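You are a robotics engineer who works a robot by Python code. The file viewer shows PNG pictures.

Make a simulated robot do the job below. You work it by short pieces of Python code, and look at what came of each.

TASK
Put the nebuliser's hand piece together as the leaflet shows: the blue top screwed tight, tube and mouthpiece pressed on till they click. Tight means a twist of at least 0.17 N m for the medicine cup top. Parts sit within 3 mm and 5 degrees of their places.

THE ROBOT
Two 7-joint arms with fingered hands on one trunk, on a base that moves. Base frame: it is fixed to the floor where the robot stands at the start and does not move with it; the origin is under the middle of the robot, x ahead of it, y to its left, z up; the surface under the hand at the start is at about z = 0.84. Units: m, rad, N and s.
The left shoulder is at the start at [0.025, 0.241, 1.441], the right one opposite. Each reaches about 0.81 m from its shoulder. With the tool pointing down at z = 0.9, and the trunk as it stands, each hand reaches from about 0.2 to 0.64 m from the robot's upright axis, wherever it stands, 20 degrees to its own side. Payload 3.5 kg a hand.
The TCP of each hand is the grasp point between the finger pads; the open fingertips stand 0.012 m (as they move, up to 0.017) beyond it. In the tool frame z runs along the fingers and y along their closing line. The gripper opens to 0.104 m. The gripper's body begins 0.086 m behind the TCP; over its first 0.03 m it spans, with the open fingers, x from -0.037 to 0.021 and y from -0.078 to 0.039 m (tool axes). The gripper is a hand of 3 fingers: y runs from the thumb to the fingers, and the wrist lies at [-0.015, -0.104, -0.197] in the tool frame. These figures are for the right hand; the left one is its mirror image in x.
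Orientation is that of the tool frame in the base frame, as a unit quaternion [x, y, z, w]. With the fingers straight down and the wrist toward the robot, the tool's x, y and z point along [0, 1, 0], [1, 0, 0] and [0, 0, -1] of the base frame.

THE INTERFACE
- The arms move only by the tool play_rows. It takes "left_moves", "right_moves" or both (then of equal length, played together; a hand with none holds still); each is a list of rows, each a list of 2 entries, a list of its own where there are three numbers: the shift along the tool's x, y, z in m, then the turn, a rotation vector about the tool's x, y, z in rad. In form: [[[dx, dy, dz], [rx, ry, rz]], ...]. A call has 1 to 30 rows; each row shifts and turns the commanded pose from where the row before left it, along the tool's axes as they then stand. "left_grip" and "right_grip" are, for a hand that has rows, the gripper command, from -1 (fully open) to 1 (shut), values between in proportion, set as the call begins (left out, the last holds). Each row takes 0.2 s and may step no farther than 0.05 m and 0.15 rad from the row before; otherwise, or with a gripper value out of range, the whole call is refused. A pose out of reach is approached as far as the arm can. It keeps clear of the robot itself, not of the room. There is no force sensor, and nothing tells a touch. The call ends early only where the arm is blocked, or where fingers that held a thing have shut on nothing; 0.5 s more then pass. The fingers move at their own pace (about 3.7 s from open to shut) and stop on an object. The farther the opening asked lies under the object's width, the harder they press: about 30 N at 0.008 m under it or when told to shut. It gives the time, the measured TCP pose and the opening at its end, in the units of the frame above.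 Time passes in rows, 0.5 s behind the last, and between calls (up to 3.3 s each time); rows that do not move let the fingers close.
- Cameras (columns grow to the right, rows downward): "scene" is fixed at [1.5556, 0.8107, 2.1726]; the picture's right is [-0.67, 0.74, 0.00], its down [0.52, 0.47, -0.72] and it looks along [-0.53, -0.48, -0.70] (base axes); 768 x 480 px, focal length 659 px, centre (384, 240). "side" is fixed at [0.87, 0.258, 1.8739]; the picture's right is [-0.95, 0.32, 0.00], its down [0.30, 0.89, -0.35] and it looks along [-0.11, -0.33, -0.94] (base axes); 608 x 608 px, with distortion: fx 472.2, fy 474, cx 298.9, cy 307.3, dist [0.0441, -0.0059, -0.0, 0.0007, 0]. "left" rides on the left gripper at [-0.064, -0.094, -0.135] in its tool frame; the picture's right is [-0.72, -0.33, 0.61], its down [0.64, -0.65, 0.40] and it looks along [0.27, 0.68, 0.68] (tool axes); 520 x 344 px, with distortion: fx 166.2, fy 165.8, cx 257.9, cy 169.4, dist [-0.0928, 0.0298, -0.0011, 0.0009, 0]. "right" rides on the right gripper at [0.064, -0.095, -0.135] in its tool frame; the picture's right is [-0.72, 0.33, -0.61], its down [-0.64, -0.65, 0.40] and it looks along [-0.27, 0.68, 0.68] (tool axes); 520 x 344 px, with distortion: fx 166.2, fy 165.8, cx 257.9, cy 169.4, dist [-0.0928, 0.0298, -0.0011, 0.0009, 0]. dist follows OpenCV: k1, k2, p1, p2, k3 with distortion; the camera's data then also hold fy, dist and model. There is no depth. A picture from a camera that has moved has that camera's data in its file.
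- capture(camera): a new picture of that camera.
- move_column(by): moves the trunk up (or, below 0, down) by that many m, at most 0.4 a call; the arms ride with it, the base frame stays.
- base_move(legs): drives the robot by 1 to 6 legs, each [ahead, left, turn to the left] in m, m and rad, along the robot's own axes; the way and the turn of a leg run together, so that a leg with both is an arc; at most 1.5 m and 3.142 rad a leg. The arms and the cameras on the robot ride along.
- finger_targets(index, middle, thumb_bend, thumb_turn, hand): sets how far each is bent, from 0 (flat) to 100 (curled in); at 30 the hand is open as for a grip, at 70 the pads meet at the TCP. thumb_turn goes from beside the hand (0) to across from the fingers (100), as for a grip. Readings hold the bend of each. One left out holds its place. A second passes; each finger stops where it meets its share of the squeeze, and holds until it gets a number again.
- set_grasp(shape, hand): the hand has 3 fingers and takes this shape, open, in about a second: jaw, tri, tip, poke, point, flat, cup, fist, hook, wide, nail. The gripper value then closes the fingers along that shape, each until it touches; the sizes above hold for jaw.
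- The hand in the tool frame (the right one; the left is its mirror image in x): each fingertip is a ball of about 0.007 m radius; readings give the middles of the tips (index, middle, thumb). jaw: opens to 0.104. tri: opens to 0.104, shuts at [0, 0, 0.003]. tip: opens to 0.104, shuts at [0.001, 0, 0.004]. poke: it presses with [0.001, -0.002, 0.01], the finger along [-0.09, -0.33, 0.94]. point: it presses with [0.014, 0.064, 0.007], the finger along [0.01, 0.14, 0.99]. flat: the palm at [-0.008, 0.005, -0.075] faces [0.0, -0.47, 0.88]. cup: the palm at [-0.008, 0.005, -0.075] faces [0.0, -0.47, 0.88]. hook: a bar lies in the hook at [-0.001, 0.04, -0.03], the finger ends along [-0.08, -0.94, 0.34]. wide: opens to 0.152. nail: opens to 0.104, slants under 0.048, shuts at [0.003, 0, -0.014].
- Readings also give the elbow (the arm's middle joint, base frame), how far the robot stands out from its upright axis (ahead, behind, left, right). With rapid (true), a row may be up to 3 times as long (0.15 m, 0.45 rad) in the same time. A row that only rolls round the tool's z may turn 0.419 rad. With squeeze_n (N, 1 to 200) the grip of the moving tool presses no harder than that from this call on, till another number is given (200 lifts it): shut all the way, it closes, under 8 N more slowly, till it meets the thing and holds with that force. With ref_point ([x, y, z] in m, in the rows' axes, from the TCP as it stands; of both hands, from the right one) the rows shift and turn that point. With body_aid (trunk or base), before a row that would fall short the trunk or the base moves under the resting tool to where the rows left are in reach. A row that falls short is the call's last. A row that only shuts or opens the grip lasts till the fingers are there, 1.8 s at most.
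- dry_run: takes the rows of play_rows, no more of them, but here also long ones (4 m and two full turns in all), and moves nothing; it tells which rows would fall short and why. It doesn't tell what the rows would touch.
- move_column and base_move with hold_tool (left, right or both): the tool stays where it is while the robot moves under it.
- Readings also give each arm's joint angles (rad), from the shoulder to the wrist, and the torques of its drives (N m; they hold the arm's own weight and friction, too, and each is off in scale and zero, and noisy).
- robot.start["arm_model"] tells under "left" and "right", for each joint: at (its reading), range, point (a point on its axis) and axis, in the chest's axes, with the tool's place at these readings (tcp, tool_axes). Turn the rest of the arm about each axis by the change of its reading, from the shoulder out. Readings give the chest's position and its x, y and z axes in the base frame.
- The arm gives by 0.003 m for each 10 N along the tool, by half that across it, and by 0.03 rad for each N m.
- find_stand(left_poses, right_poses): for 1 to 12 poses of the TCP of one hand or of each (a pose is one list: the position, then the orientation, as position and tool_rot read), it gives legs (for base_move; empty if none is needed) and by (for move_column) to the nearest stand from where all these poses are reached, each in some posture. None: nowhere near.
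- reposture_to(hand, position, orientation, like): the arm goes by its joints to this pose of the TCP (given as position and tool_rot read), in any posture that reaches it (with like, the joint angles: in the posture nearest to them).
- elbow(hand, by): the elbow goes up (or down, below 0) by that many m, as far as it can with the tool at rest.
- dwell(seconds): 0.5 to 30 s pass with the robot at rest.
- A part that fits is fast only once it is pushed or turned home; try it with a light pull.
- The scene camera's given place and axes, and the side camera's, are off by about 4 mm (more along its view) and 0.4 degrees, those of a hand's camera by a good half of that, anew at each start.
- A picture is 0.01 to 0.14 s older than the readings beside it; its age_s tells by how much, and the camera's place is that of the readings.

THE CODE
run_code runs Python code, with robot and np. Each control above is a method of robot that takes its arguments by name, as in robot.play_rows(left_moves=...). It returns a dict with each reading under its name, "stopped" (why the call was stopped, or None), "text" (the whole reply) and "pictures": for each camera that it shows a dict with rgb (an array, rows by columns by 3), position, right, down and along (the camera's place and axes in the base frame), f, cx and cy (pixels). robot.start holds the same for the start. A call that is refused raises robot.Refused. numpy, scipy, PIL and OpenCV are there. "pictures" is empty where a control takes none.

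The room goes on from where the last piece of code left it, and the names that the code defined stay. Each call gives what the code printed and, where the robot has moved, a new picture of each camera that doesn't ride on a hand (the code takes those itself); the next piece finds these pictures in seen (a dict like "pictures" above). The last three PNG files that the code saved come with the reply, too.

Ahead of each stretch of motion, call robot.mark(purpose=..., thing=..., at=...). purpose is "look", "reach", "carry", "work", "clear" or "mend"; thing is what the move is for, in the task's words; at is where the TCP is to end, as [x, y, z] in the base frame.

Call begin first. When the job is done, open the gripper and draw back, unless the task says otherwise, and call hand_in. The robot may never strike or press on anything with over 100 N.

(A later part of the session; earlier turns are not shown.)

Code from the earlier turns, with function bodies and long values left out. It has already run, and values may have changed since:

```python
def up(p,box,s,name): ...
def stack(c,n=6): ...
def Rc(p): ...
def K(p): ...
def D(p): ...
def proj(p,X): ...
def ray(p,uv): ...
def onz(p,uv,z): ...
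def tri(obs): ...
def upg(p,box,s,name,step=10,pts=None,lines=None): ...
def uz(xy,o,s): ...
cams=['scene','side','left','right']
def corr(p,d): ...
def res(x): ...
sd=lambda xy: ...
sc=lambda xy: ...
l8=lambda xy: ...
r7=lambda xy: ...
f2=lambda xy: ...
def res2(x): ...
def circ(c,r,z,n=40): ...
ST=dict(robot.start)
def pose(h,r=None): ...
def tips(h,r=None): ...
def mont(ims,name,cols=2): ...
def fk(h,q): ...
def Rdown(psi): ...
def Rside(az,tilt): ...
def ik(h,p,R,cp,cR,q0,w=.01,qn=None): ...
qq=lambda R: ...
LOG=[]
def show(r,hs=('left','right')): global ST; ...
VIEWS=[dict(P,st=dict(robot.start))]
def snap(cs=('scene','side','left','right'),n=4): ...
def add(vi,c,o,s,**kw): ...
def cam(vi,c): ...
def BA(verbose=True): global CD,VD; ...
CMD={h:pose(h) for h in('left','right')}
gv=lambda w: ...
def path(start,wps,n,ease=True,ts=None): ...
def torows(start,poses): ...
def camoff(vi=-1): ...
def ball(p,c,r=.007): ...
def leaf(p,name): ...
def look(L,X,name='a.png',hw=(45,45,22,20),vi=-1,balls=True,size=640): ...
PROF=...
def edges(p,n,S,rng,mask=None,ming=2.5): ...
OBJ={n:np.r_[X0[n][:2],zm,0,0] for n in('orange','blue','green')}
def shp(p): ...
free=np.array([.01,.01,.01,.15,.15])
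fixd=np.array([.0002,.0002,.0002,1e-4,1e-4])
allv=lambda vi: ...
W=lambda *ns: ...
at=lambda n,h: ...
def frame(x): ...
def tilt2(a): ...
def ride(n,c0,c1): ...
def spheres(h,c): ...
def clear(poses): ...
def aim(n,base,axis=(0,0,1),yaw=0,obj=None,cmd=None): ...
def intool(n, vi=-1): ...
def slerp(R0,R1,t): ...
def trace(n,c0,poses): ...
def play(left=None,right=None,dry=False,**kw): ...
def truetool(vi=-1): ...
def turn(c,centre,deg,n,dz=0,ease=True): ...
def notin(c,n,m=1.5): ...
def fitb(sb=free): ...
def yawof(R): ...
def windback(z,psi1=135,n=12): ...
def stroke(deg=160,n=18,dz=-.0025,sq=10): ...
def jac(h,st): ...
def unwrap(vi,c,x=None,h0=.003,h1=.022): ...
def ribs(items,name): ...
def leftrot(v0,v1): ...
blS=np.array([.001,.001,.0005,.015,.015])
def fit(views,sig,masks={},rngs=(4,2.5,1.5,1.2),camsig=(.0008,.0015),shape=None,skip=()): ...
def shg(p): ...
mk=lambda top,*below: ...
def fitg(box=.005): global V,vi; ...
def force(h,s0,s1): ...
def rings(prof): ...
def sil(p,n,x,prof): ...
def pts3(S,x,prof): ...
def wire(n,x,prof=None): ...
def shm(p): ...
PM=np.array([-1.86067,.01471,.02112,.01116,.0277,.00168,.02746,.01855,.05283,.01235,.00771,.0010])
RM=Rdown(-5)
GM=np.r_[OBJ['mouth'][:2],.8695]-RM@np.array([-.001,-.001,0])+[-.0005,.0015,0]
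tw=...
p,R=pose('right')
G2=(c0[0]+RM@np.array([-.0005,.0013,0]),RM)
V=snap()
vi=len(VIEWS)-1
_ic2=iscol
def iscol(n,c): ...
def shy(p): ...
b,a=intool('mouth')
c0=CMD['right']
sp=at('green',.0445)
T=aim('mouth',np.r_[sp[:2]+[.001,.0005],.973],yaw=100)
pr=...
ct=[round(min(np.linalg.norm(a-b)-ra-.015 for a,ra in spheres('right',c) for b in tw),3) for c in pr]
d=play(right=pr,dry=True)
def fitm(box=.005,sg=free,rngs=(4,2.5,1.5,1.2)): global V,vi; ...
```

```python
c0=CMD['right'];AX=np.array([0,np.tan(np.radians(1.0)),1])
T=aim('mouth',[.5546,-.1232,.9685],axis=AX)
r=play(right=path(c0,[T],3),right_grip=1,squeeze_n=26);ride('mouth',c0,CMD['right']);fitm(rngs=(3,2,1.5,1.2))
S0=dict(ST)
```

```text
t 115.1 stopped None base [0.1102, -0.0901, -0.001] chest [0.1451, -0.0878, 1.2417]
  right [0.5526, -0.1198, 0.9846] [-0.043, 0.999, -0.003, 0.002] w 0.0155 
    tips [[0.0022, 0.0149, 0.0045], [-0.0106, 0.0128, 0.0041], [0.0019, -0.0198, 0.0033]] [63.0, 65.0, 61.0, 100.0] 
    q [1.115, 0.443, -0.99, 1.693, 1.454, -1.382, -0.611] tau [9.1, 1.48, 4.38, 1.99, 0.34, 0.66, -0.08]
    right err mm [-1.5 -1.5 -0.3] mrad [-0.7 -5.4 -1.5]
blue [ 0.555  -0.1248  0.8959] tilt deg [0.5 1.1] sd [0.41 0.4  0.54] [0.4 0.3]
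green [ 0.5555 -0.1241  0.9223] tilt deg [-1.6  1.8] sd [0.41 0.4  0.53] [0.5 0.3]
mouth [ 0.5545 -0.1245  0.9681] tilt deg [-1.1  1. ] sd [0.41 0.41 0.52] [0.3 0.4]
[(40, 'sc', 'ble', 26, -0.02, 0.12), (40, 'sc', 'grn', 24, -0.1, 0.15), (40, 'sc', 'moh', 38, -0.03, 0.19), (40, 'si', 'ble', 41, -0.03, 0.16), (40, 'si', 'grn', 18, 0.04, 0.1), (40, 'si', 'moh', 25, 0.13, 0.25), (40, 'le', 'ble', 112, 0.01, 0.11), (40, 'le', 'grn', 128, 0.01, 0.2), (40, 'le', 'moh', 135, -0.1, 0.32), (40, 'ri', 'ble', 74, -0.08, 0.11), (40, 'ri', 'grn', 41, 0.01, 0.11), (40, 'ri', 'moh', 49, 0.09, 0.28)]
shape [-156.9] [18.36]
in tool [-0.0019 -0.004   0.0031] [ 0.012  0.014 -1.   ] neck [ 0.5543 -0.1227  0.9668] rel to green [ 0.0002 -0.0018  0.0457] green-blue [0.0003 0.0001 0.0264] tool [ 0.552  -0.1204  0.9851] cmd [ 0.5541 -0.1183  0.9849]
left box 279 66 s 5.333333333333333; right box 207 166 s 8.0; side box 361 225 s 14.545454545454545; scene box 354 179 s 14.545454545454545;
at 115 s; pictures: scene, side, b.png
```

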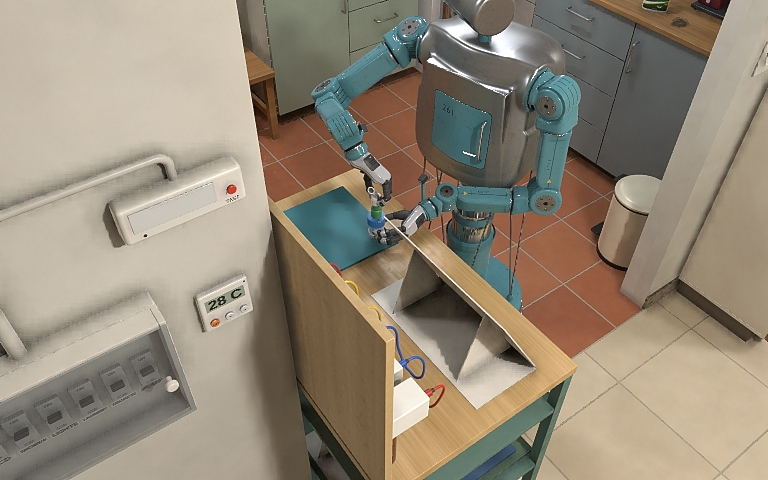

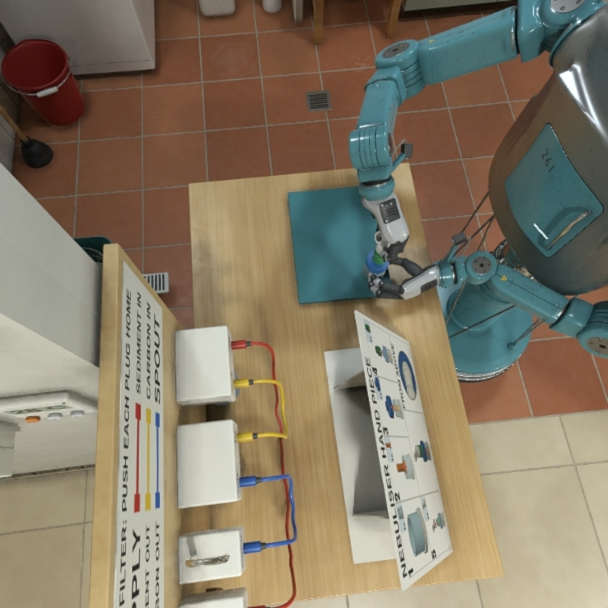

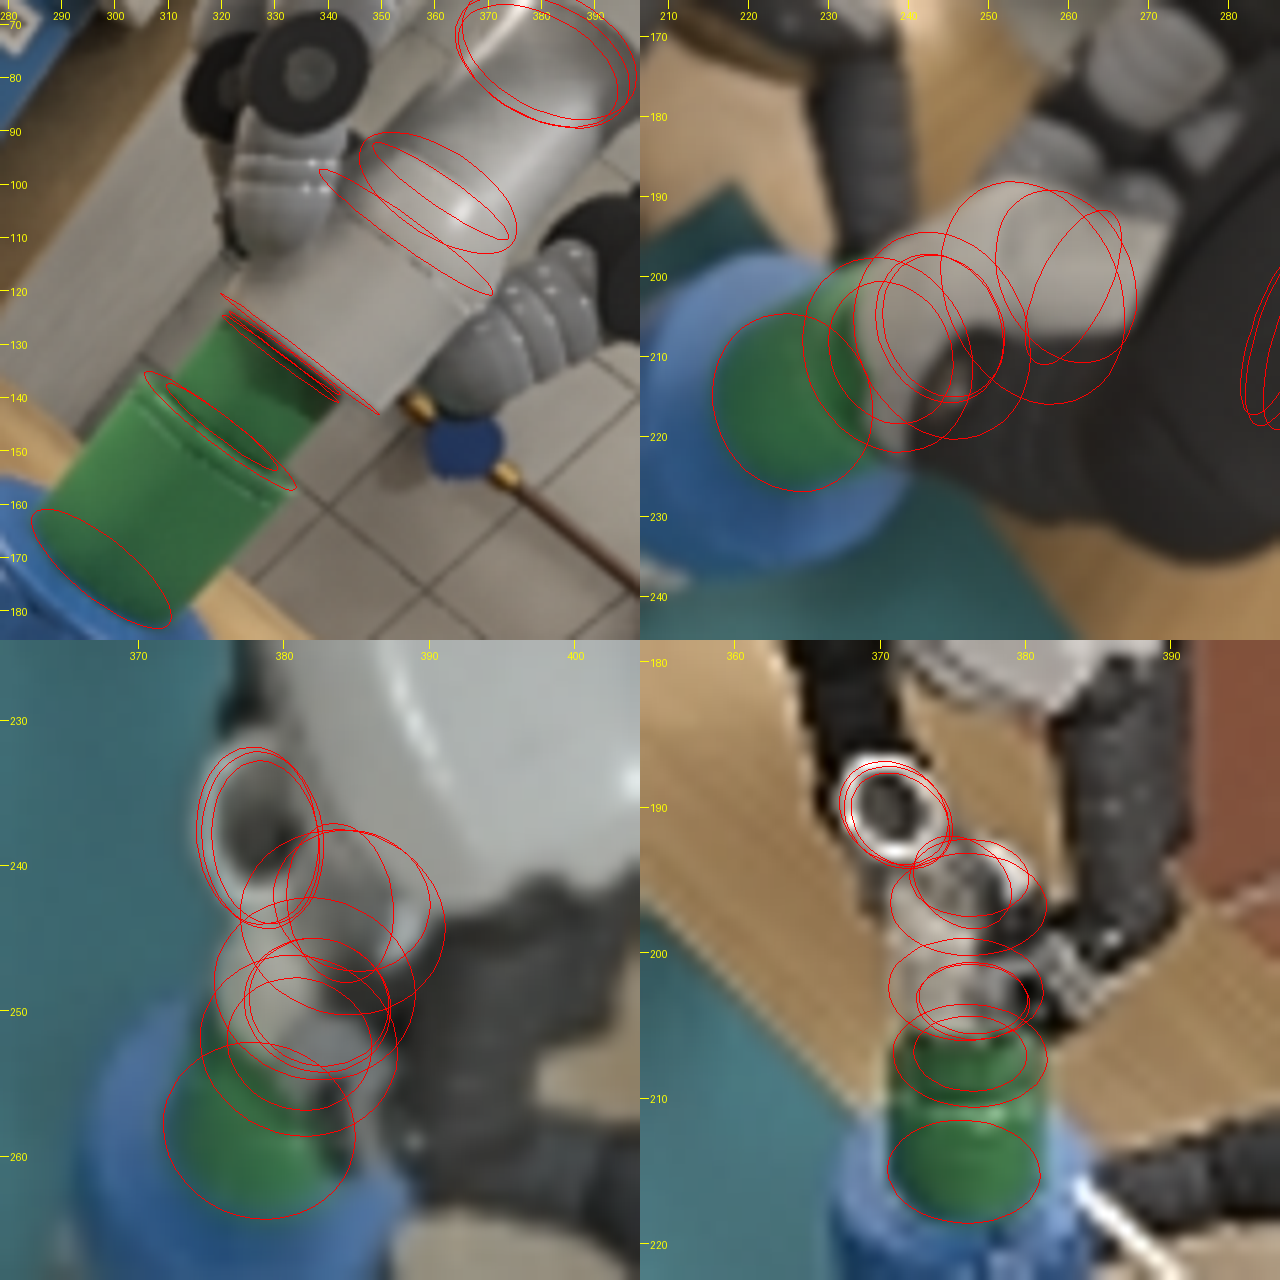

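```python
c0=CMD['right']
robot.mark(purpose='work',thing='mouthpiece',at=[.554,-.117,.968])
T1=(c0[0]+[0,.0017,0],c0[1]);T=(c0[0]+[.0001,.0015,-.010],c0[1])
r=play(right=[T1]+path(T1,[T],5));ride('mouth',c0,CMD['right']);fitm(sg=np.array([.003,.003,.006,.06,.06]))
print('push',force('right',S0,ST));S0=dict(ST)
```

```text
t 116.7 stopped None base [0.1102, -0.0901, -0.001] chest [0.145, -0.0878, 1.2417]
  right [0.5541, -0.1174, 0.9763] [-0.042, 0.999, -0.002, 0.003] w 0.0151 
    tips [[0.0022, 0.0149, 0.0045], [-0.0117, 0.0141, 0.0045], [0.0004, -0.0201, 0.0034]] [63.0, 65.0, 61.0, 100.0] 
    q [1.101, 0.438, -0.997, 1.679, 1.44, -1.367, -0.625] tau [8.28, -0.12, 3.33, 1.74, 0.09, 0.61, -0.08]
    right err mm [-0.1 -0.6  1.4] mrad [ 1.4 -7.3 -3.5]
blue [ 0.5551 -0.1245  0.8962] tilt deg [0.5 1.8] sd [0.41 0.4  0.54] [0.4 0.3]
green [ 0.5557 -0.1236  0.9225] tilt deg [-1.1  2.7] sd [0.41 0.4  0.54] [0.7 0.4]
mouth [ 0.556  -0.1223  0.959 ] tilt deg [-0.5  0.9] sd [0.4  0.4  0.51] [0.2 0.4]
[(41, 'sc', 'ble', 28, -0.06, 0.1), (41, 'sc', 'grn', 20, -0.04, 0.09), (41, 'sc', 'moh', 36, -0.05, 0.22), (41, 'si', 'ble', 38, -0.06, 0.17), (41, 'si', 'grn', 13, 0.04, 0.06), (41, 'si', 'moh', 31, 0.03, 0.11), (41, 'le', 'ble', 111, -0.01, 0.11), (41, 'le', 'grn', 90, 0.02, 0.19), (41, 'le', 'moh', 155, -0.01, 0.21), (41, 'ri', 'ble', 71, -0.14, 0.2), (41, 'ri', 'grn', 31, 0.02, 0.08), (41, 'ri', 'moh', 55, 0.08, 0.13)]
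shape [-239.94] [14.3]
in tool [-0.0025 -0.0036  0.003 ] [ 0.002  0.013 -1.   ] neck [ 0.5548 -0.1215  0.9669] rel to green [ 0.001  -0.0005  0.0366] green-blue [0.0004 0.     0.0263] tool [ 0.5531 -0.1188  0.976 ] cmd [ 0.5542 -0.1168  0.9749]
left box 269 74 s 5.333333333333333; right box 208 166 s 8.0; side box 360 228 s 14.545454545454545; scene box 354 182 s 14.545454545454545; 
push [ 0.32  1.75 -3.21 -0.06 -0.01 -0.02]
at 117 s; pictures: scene, side, b.png
```

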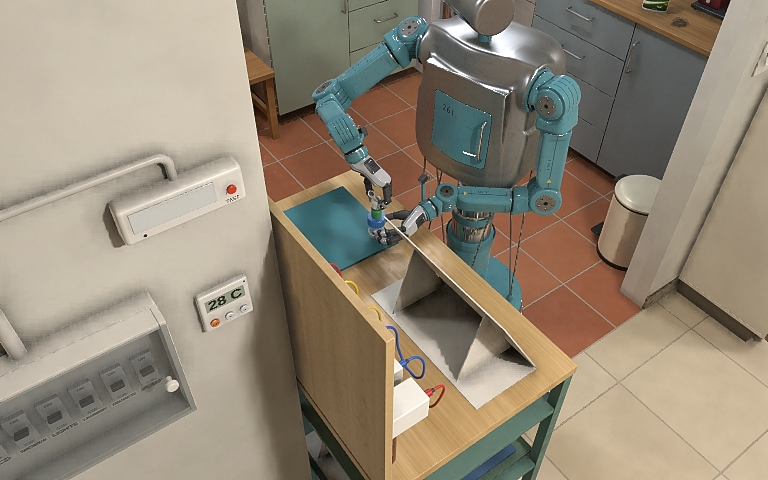

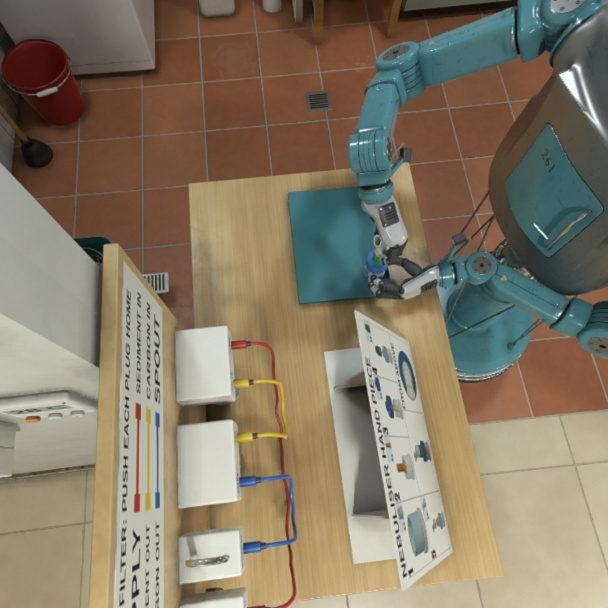

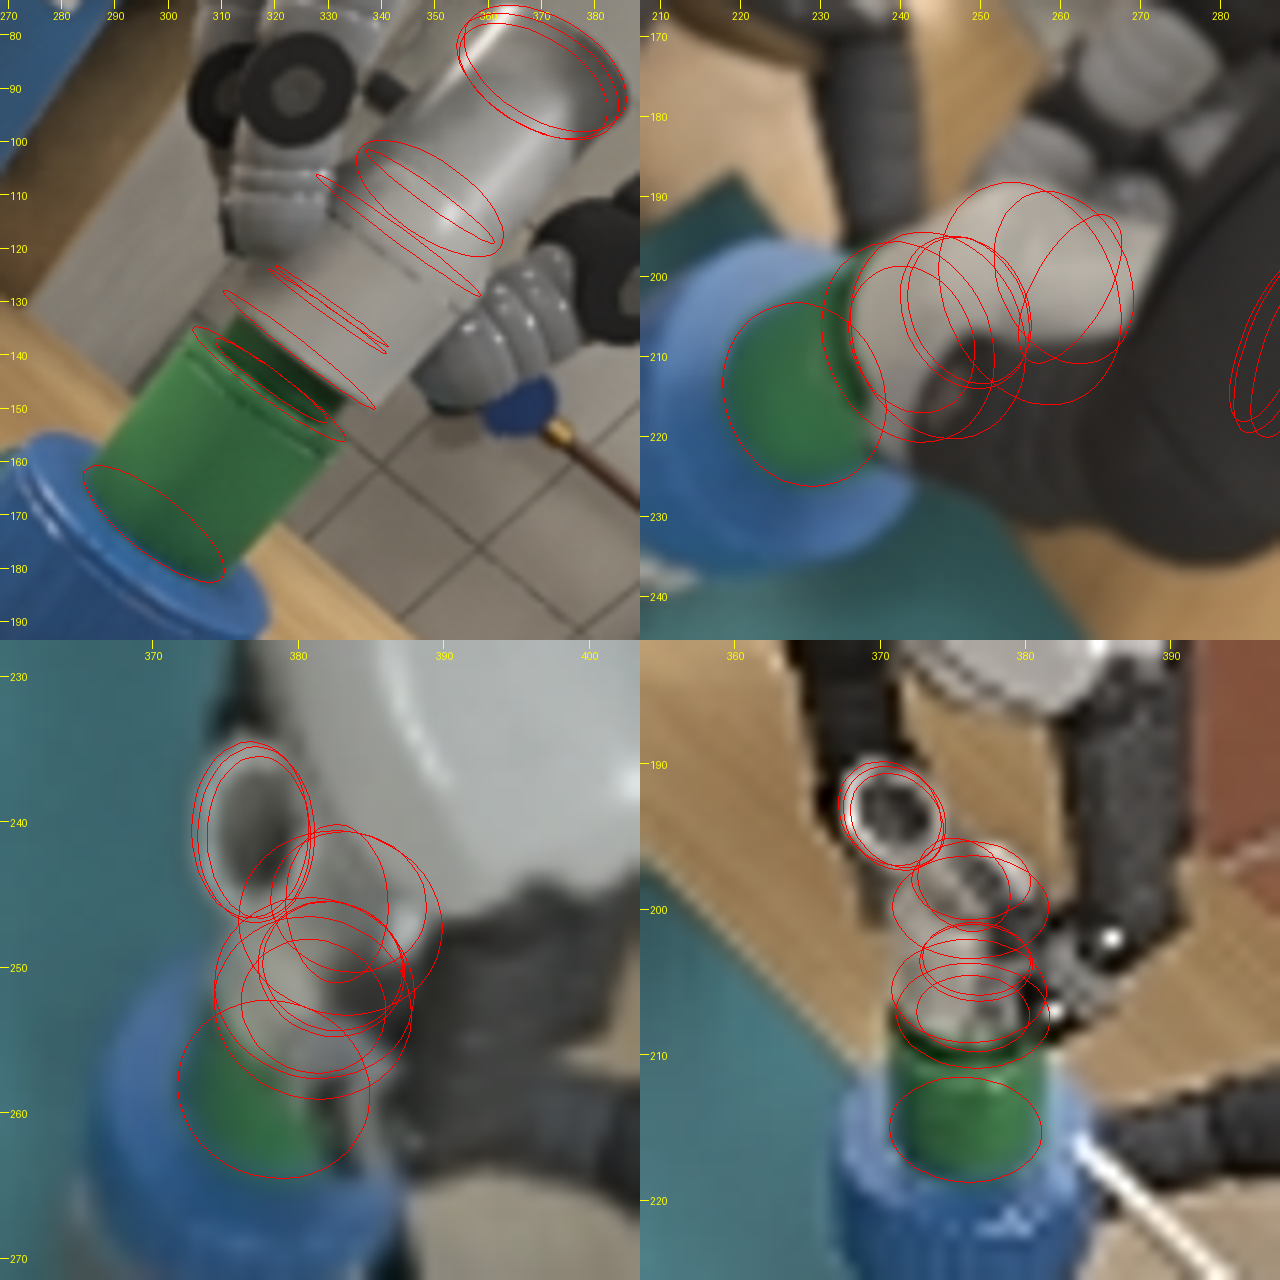

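```python
S0=[s_ for s_ in LOG if s_['time']==115.1][0]
c0=CMD['right'];T=(c0[0]+[-.0007,-.0016,-.014],c0[1])
r=play(right=path(c0,[(c0[0]+[-.0006,-.0014,-.005],c0[1]),T],6));show(r,['left']);OBJ['mouth'][:3]+=[-.0005,-.001,-.006];fitm(sg=np.array([.003,.003,.006,.06,.06]))
print('push',force('right',S0,ST))
```

```text
t 118.4 stopped None base [0.1102, -0.0901, -0.001] chest [0.1439, -0.0884, 1.2418]
  right [0.5537, -0.1202, 0.9674] [-0.043, 0.999, 0.001, 0.004] w 0.0152 
    tips [[0.0022, 0.0149, 0.0045], [-0.0112, 0.0154, 0.0036], [-0.0027, -0.0202, 0.0029]] [64.0, 64.0, 62.0, 100.0] 
    q [1.082, 0.445, -1.0, 1.681, 1.433, -1.351, -0.641] tau [5.59, 2.68, 1.2, 0.09, -0.79, -0.08, -0.22]
    right err mm [ 0.2 -1.8  6.5] mrad [ 7.5 -9.1 -1.5]
t 118.4 stopped None base [0.1102, -0.0901, -0.001] chest [0.1439, -0.0884, 1.2418]
  left [0.5556, -0.1169, 0.8757] [0.332, 0.716, -0.262, 0.555] w 0.032 
    tips [[-0.006, 0.0198, 0.0048], [0.0108, 0.0234, 0.0033], [-0.0011, -0.0307, 0.0024]] [60.0, 58.0, 55.0, 100.0] 
    q [0.089, 0.175, -0.902, 1.717, -1.164, -0.721, 2.759] tau [3.93, -3.25, 0.12, 5.37, -0.7, 0.58, 0.01]
blue [ 0.5551 -0.1244  0.8954] tilt deg [1.1 1.1] sd [0.41 0.4  0.55] [0.4 0.3]
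green [ 0.5556 -0.1239  0.922 ] tilt deg [-1.8  2.8] sd [0.41 0.4  0.54] [0.7 0.4]
mouth [ 0.5564 -0.1231  0.9526] tilt deg [-3.2  2.9] sd [0.42 0.41 0.52] [0.3 0.4]
[(42, 'sc', 'ble', 29, 0.21, 0.21), (42, 'sc', 'grn', 18, 0.01, 0.11), (42, 'sc', 'moh', 44, -0.1, 0.23), (42, 'si', 'ble', 36, 0.05, 0.15), (42, 'si', 'grn', 13, 0.04, 0.07), (42, 'si', 'moh', 30, -0.08, 0.2), (42, 'le', 'ble', 113, 0.08, 0.16), (42, 'le', 'grn', 83, 0.02, 0.16), (42, 'le', 'moh', 128, -0.05, 0.22), (42, 'ri', 'ble', 66, -0.13, 0.16), (42, 'ri', 'grn', 30, 0.19, 0.2), (42, 'ri', 'moh', 54, 0.09, 0.28)]
shape [-335.93] [17.89]
in tool [-0.0039 -0.0026  0.0031] [ 0.041  0.054 -0.998] neck [ 0.5542 -0.1217  0.9664] rel to green [ 0.0017 -0.0007  0.0306] green-blue [-0.     -0.      0.0267] tool [ 0.5514 -0.1202  0.9696] cmd [ 0.5535 -0.1184  0.9609]
left box 265 80 s 5.333333333333333; right box 209 166 s 8.0; side box 359 229 s 14.545454545454545; scene box 354 184 s 14.545454545454545; 
push [ 1.490e+00 -2.100e-01 -1.059e+01 -3.000e-02 -1.000e-02 -1.000e-02]
at 118 s; pictures: scene, side, b.png
```

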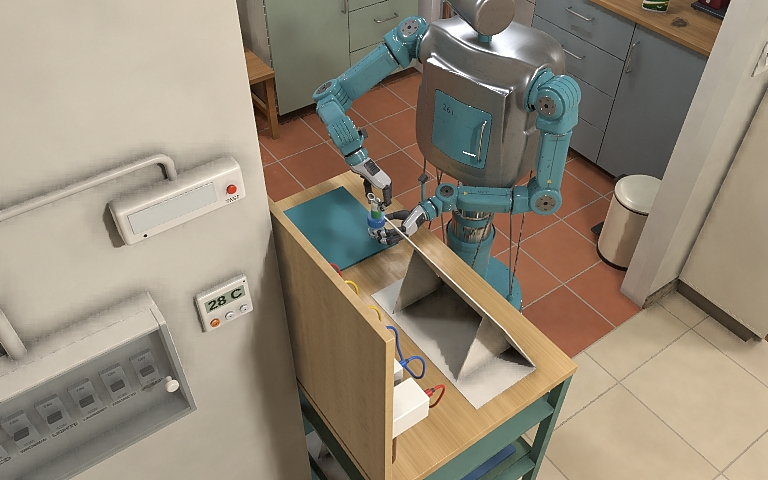

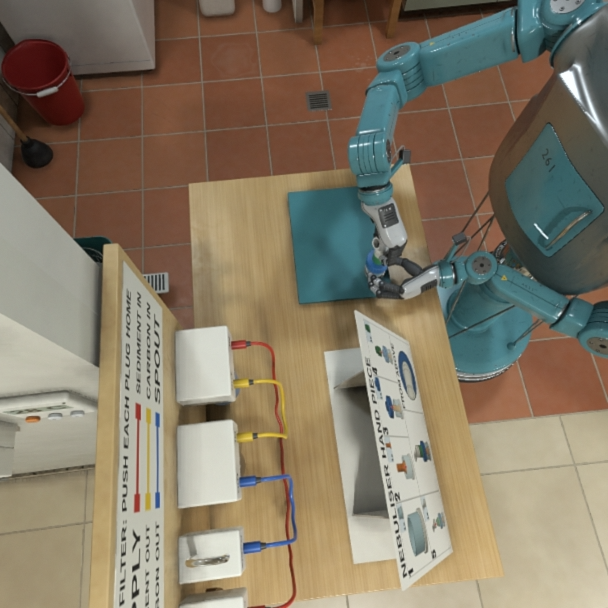

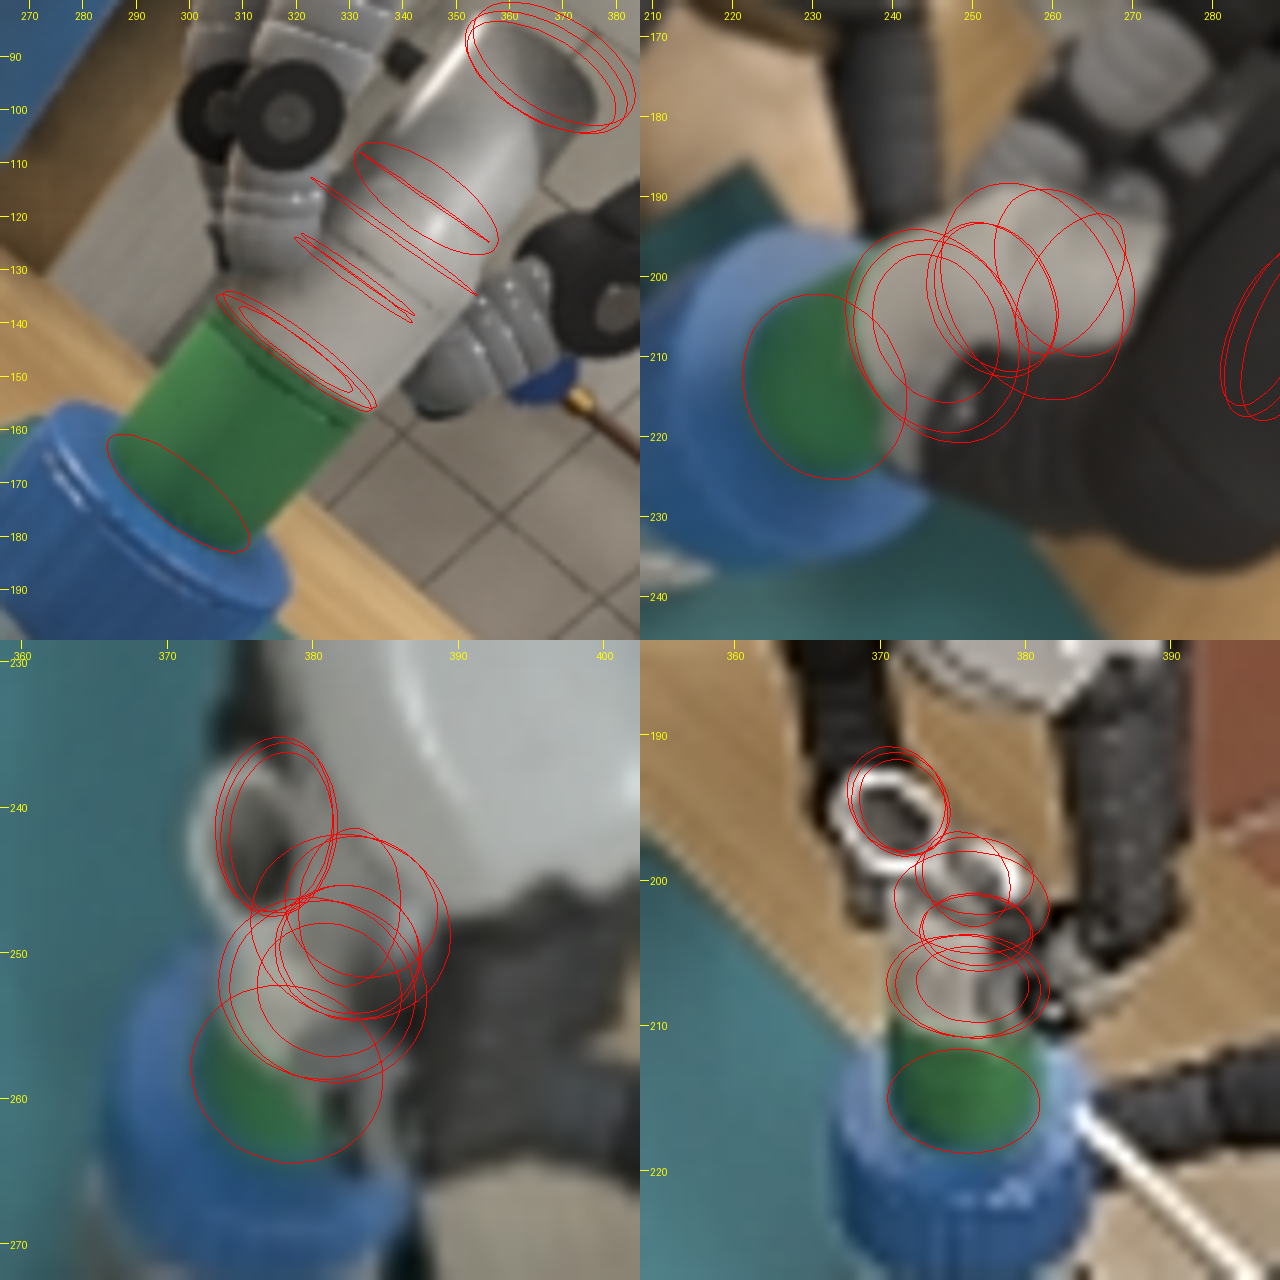

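```python
def reset(z=0):
    OBJ['blue']=np.array([.555,-.1246,.8956+z,.005,.015]);OBJ['green']=np.array([.5553,-.1241,.9217+z,.005,.018]);OBJ['mouth']=np.array([.5557,-.1234,.9512+z,.01,.018]);PM[0]=-.2;PROF.update(shm(PM))
msg=np.array([.002,.002,.004,.02,.02])
reset();fitm(sg=msg,rngs=(2.5,2,1.5,1.2));vpress=vi
c0=CMD['right'];T=(c0[0]+[.0005,0,.0145],c0[1])
r=play(right=path(c0,[T],5));show(r,['left']);reset(.003);fitm(sg=msg,rngs=(3,2,1.5,1.2))
print('pull',force('right',S0,ST),force('left',S0,ST))
mont([upg(cam(k,'left'),(255,75,395,215),5,None) for k in(vpress,vi)],'a.png')
```

```text
blue [ 0.5552 -0.1246  0.896 ] tilt deg [0.6 1. ] sd [0.4  0.39 0.54] [0.4 0.3]
green [ 0.5556 -0.124   0.9223] tilt deg [-0.1  2.1] sd [0.4  0.39 0.54] [0.7 0.5]
mouth [ 0.5557 -0.1232  0.9524] tilt deg [1.7 1.3] sd [0.4  0.4  0.51] [0.2 0.3]
[(43, 'sc', 'ble', 28, 0.02, 0.08), (43, 'sc', 'grn', 16, -0.01, 0.1), (43, 'sc', 'moh', 39, -0.14, 0.2), (43, 'si', 'ble', 35, -0.03, 0.2), (43, 'si', 'grn', 12, 0.03, 0.05), (43, 'si', 'moh', 34, 0.01, 0.13), (43, 'le', 'ble', 110, 0.01, 0.12), (43, 'le', 'grn', 81, -0.0, 0.16), (43, 'le', 'moh', 157, -0.0, 0.17), (43, 'ri', 'ble', 69, -0.18, 0.2), (43, 'ri', 'grn', 30, 0.09, 0.1), (43, 'ri', 'moh', 55, -0.01, 0.11)]
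shape [-162.35] [13.02]
in tool [-0.0039 -0.0033  0.002 ] [-0.042  0.021 -0.999] neck [ 0.5555 -0.1224  0.9667] rel to green [ 0.0002 -0.0003  0.0302] green-blue [0.0001 0.0001 0.0262] tool [ 0.5519 -0.1199  0.9684] cmd [ 0.5535 -0.1184  0.9609]
left box 264 81 s 5.333333333333333; right box 209 166 s 8.0; side box 359 229 s 14.545454545454545; scene box 354 184 s 14.545454545454545; 
t 119.8 stopped None base [0.1102, -0.0901, -0.001] chest [0.1453, -0.0877, 1.2415]
  right [0.5537, -0.1181, 0.9744] [-0.042, 0.999, -0.003, 0.0] w 0.0152 
    tips [[0.0022, 0.0149, 0.0045], [-0.0112, 0.0154, 0.0036], [-0.0027, -0.0202, 0.0029]] [64.0, 64.0, 62.0, 100.0] 
    q [1.1, 0.435, -0.997, 1.676, 1.438, -1.37, -0.627] tau [11.71, -1.57, 6.41, 2.63, 1.07, 1.47, 0.01]
    right err mm [-0.3  0.3 -1. ] mrad [-0.9 -1.4 -3.6]
t 119.8 stopped None base [0.1102, -0.0901, -0.001] chest [0.1453, -0.0877, 1.2415]
  left [0.5565, -0.1188, 0.8784] [0.332, 0.714, -0.264, 0.557] w 0.0323 
    tips [[-0.0068, 0.0202, 0.0042], [0.0105, 0.0218, 0.0035], [-0.0016, -0.0298, 0.0029]] [60.0, 59.0, 55.0, 99.0] 
    q [0.087, 0.176, -0.902, 1.728, -1.159, -0.721, 2.756] tau [1.76, -0.63, 0.33, 2.18, 0.06, 0.0, -0.33]
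blue [ 0.5555 -0.1249  0.9006] tilt deg [1.  2.5] sd [0.4  0.39 0.54] [0.4 0.3]
green [ 0.5561 -0.1233  0.9269] tilt deg [0.4 2.9] sd [0.41 0.4  0.54] [0.7 0.5]
mouth [ 0.5568 -0.1218  0.9572] tilt deg [1.9 1.4] sd [0.4  0.4  0.51] [0.2 0.4]
[(44, 'sc', 'ble', 26, -0.03, 0.09), (44, 'sc', 'grn', 16, -0.0, 0.15), (44, 'sc', 'moh', 33, 0.05, 0.13), (44, 'si', 'ble', 36, -0.06, 0.16), (44, 'si', 'grn', 8, 0.11, 0.11), (44, 'si', 'moh', 36, 0.09, 0.18), (44, 'le', 'ble', 110, -0.04, 0.12), (44, 'le', 'grn', 77, -0.0, 0.15), (44, 'le', 'moh', 127, 0.08, 0.18), (44, 'ri', 'ble', 67, -0.05, 0.13), (44, 'ri', 'grn', 28, 0.05, 0.13), (44, 'ri', 'moh', 58, -0.03, 0.18)]
shape [-168.49] [17.45]
in tool [-0.0039 -0.0037  0.0026] [-0.038  0.015 -0.999] neck [ 0.5564 -0.121   0.9713] rel to green [ 0.0005 -0.0001  0.0304] green-blue [0.0002 0.0005 0.0263] tool [ 0.5531 -0.1181  0.9738] cmd [ 0.554  -0.1184  0.9754]
left box 263 78 s 5.333333333333333; right box 209 166 s 8.0; side box 359 229 s 14.545454545454545; scene box 354 183 s 14.545454545454545; 
pull [ 0.22  2.51  5.96 -0.    0.06  0.01] [-0.38 -0.48 -6.11  0.04  0.01 -0.01]
at 120 s; pictures: scene, side, b.png, a.png
```

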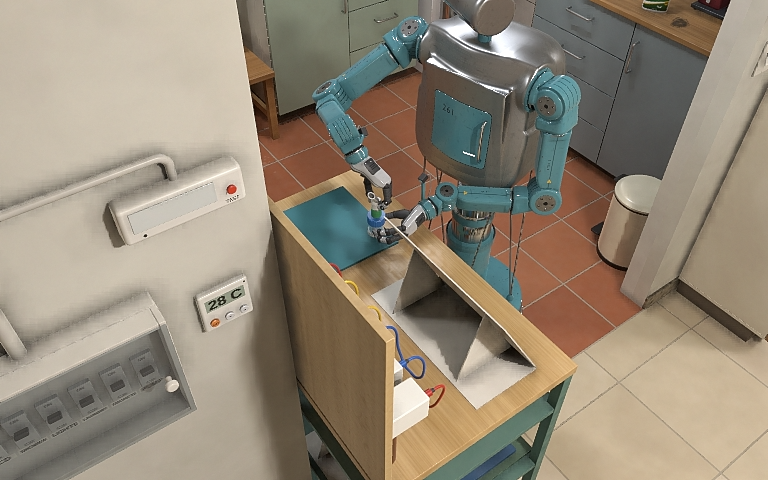

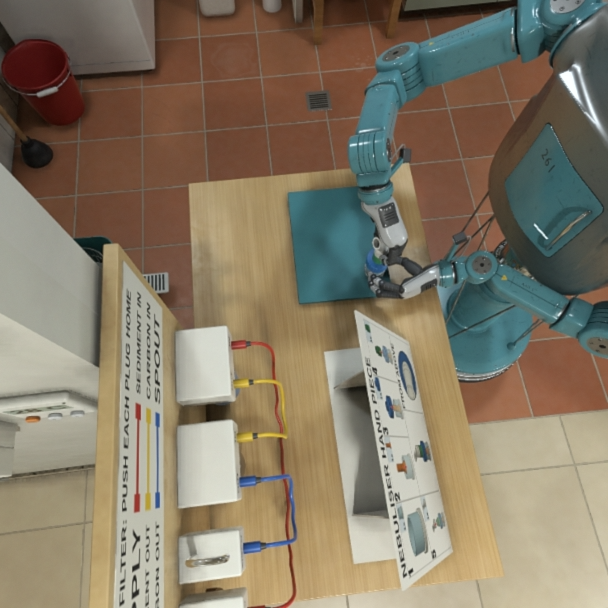

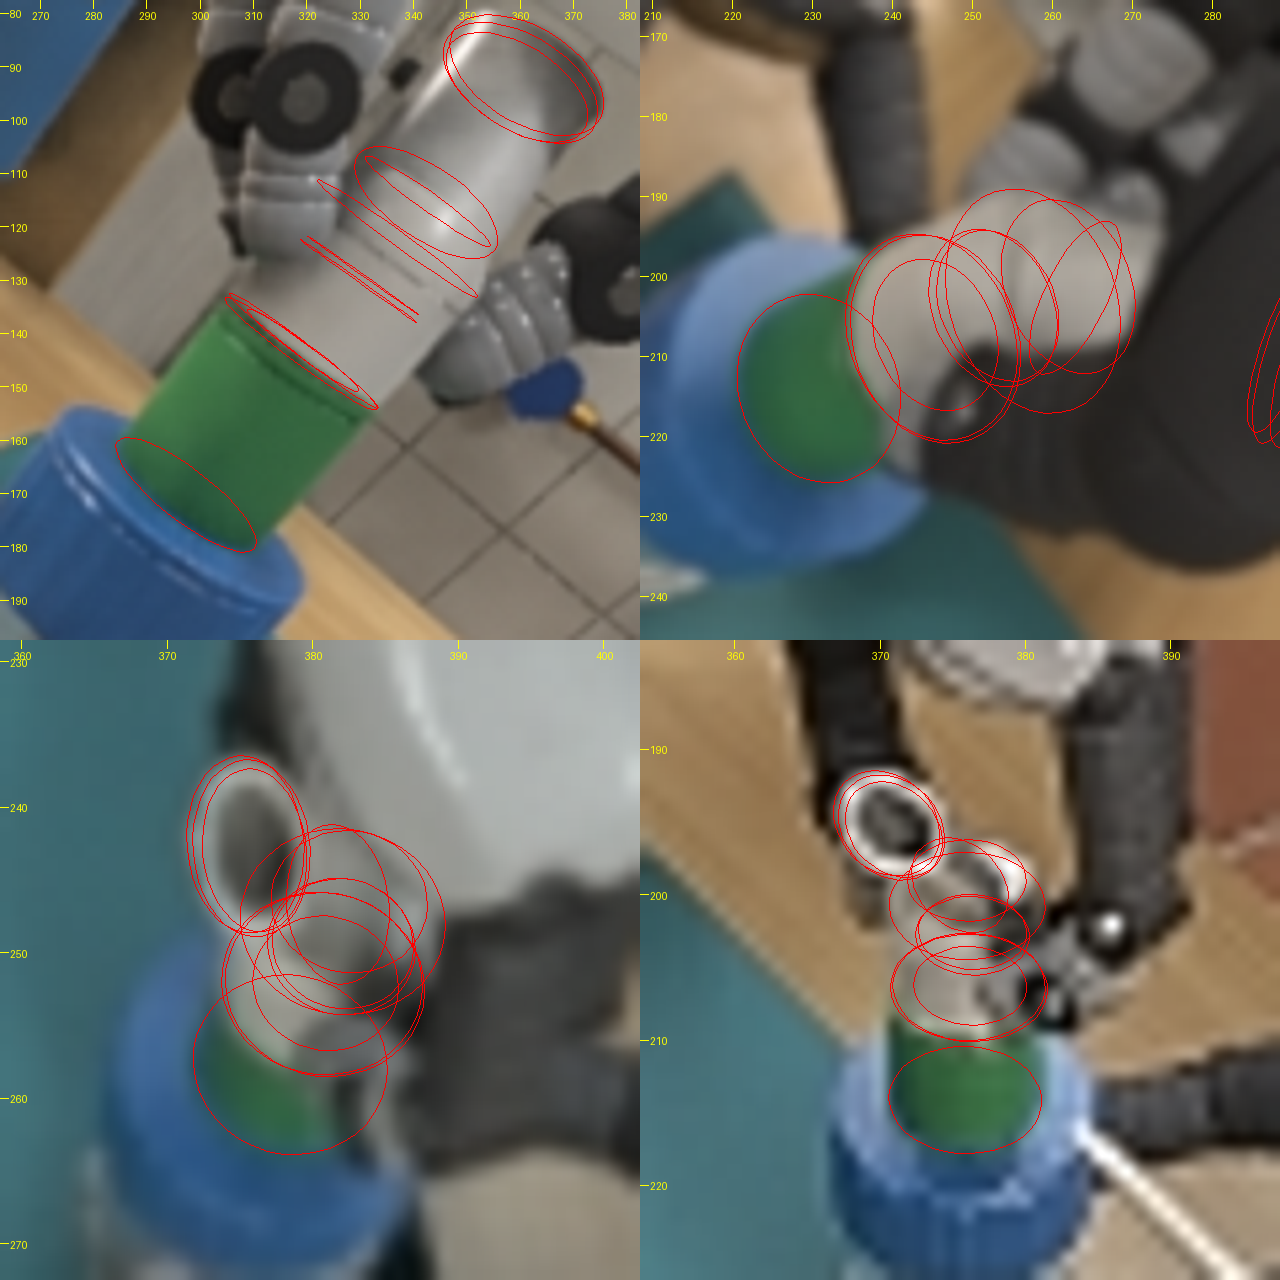

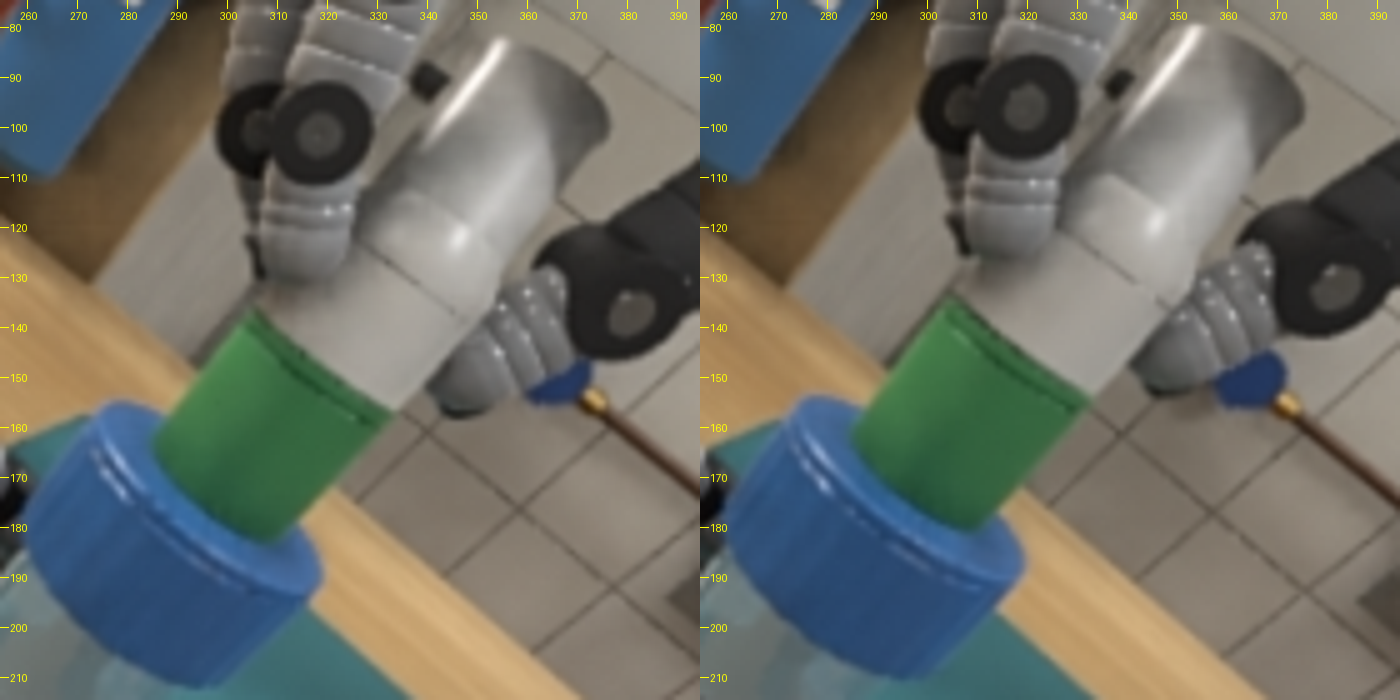

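```python
c0=CMD['right']
r=play(right=path(c0,[(c0[0]+[-.0008,-.001,-.0095],c0[1])],3))
c0=CMD['right'];end=(np.array([.53,-.24,1.065]),Rdown(65))
robot.mark(purpose='clear',thing='mouthpiece',at=end[0].tolist())
pr=[c0]+path(c0,[(c0[0]+[-.004,-.002,.07],Rdown(94)),end],12)
d=play(right=pr,dry=True)
if 'every row' in d['text']:
    r=play(right=pr,right_grip=gv(.08))
    reset();fitm(sg=msg,rngs=(3,2,1.5,1.2))
```

```text
t 120.8 stopped None base [0.1101, -0.0901, -0.001] chest [0.1449, -0.0878, 1.2416]
  right [0.5537, -0.1198, 0.9687] [-0.042, 0.999, -0.001, 0.002] w 0.0153 
    tips [[0.0022, 0.0149, 0.0045], [-0.0112, 0.0154, 0.0036], [-0.0027, -0.0202, 0.0029]] [64.0, 64.0, 62.0, 100.0] 
    q [1.086, 0.44, -0.998, 1.677, 1.435, -1.358, -0.637] tau [8.67, 0.45, 3.77, 1.16, 0.06, 0.58, -0.13]
    right err mm [ 0.5 -0.4  2.8] mrad [ 3.3 -5.2 -3.5]
right_moves max step [0.023 0.086]
every row is in reach
right fingertips at the last pose, as now bent (base frame): [[0.533, -0.227, 1.062], [0.546, -0.233, 1.062], [0.523, -0.261, 1.063]]
t 125.1 stopped None base [0.1102, -0.0901, -0.001] chest [0.144, -0.0882, 1.2398]
  right [0.5281, -0.2401, 1.0654] [0.216, 0.976, 0.001, 0.0] w 0.0819 
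    tips [[0.0054, 0.047, 0.0043], [-0.0107, 0.0465, 0.0045], [-0.0002, -0.0491, 0.0033]] [39.0, 39.0, 38.0, 98.0] 
    q [1.098, 0.88, -0.773, 2.124, 1.464, -1.382, -0.063] tau [7.2, 5.26, 4.47, 0.72, 0.17, 0.8, -0.03]
    right err mm [-1.9 -0.1  0.4] mrad [ 2.  -0.4  0.7]
blue [ 0.5549 -0.1246  0.896 ] tilt deg [0.1 0.5] sd [0.42 0.4  0.55] [0.4 0.3]
green [ 0.5551 -0.1244  0.9222] tilt deg [-0.4  1.6] sd [0.43 0.4  0.56] [0.7 0.5]
mouth [ 0.5549 -0.124   0.9528] tilt deg [ 0.8 -0.1] sd [0.42 0.4  0.53] [0.2 0.3]
[(45, 'sc', 'ble', 32, 0.03, 0.14), (45, 'sc', 'grn', 16, 0.03, 0.14), (45, 'sc', 'moh', 41, -0.03, 0.1), (45, 'si', 'ble', 44, -0.07, 0.17), (45, 'si', 'grn', 15, 0.04, 0.06), (45, 'si', 'moh', 46, 0.22, 0.22), (45, 'le', 'ble', 113, 0.03, 0.11), (45, 'le', 'grn', 75, -0.05, 0.14), (45, 'le', 'moh', 182, -0.1, 0.2), (45, 'ri', 'ble', 44, -0.02, 0.13), (45, 'ri', 'grn', 23, 0.1, 0.1), (45, 'ri', 'moh', 75, -0.04, 0.18)]
shape [-170.36] [12.26]
in tool [0.0256 0.1161 0.0996] [-0.015  0.008 -1.   ] neck [ 0.5548 -0.1232  0.9666] rel to green [-0.     -0.0004  0.0306] green-blue [ 0.0002 -0.0001  0.0262] tool [ 0.5291 -0.2404  1.0659] cmd [ 0.53  -0.24   1.065]
left box 265 82 s 5.333333333333333; right box 191 120 s 8.0; side box 359 229 s 14.545454545454545; scene box 354 183 s 14.545454545454545;
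at 125 s; pictures: scene, side, b.png
```

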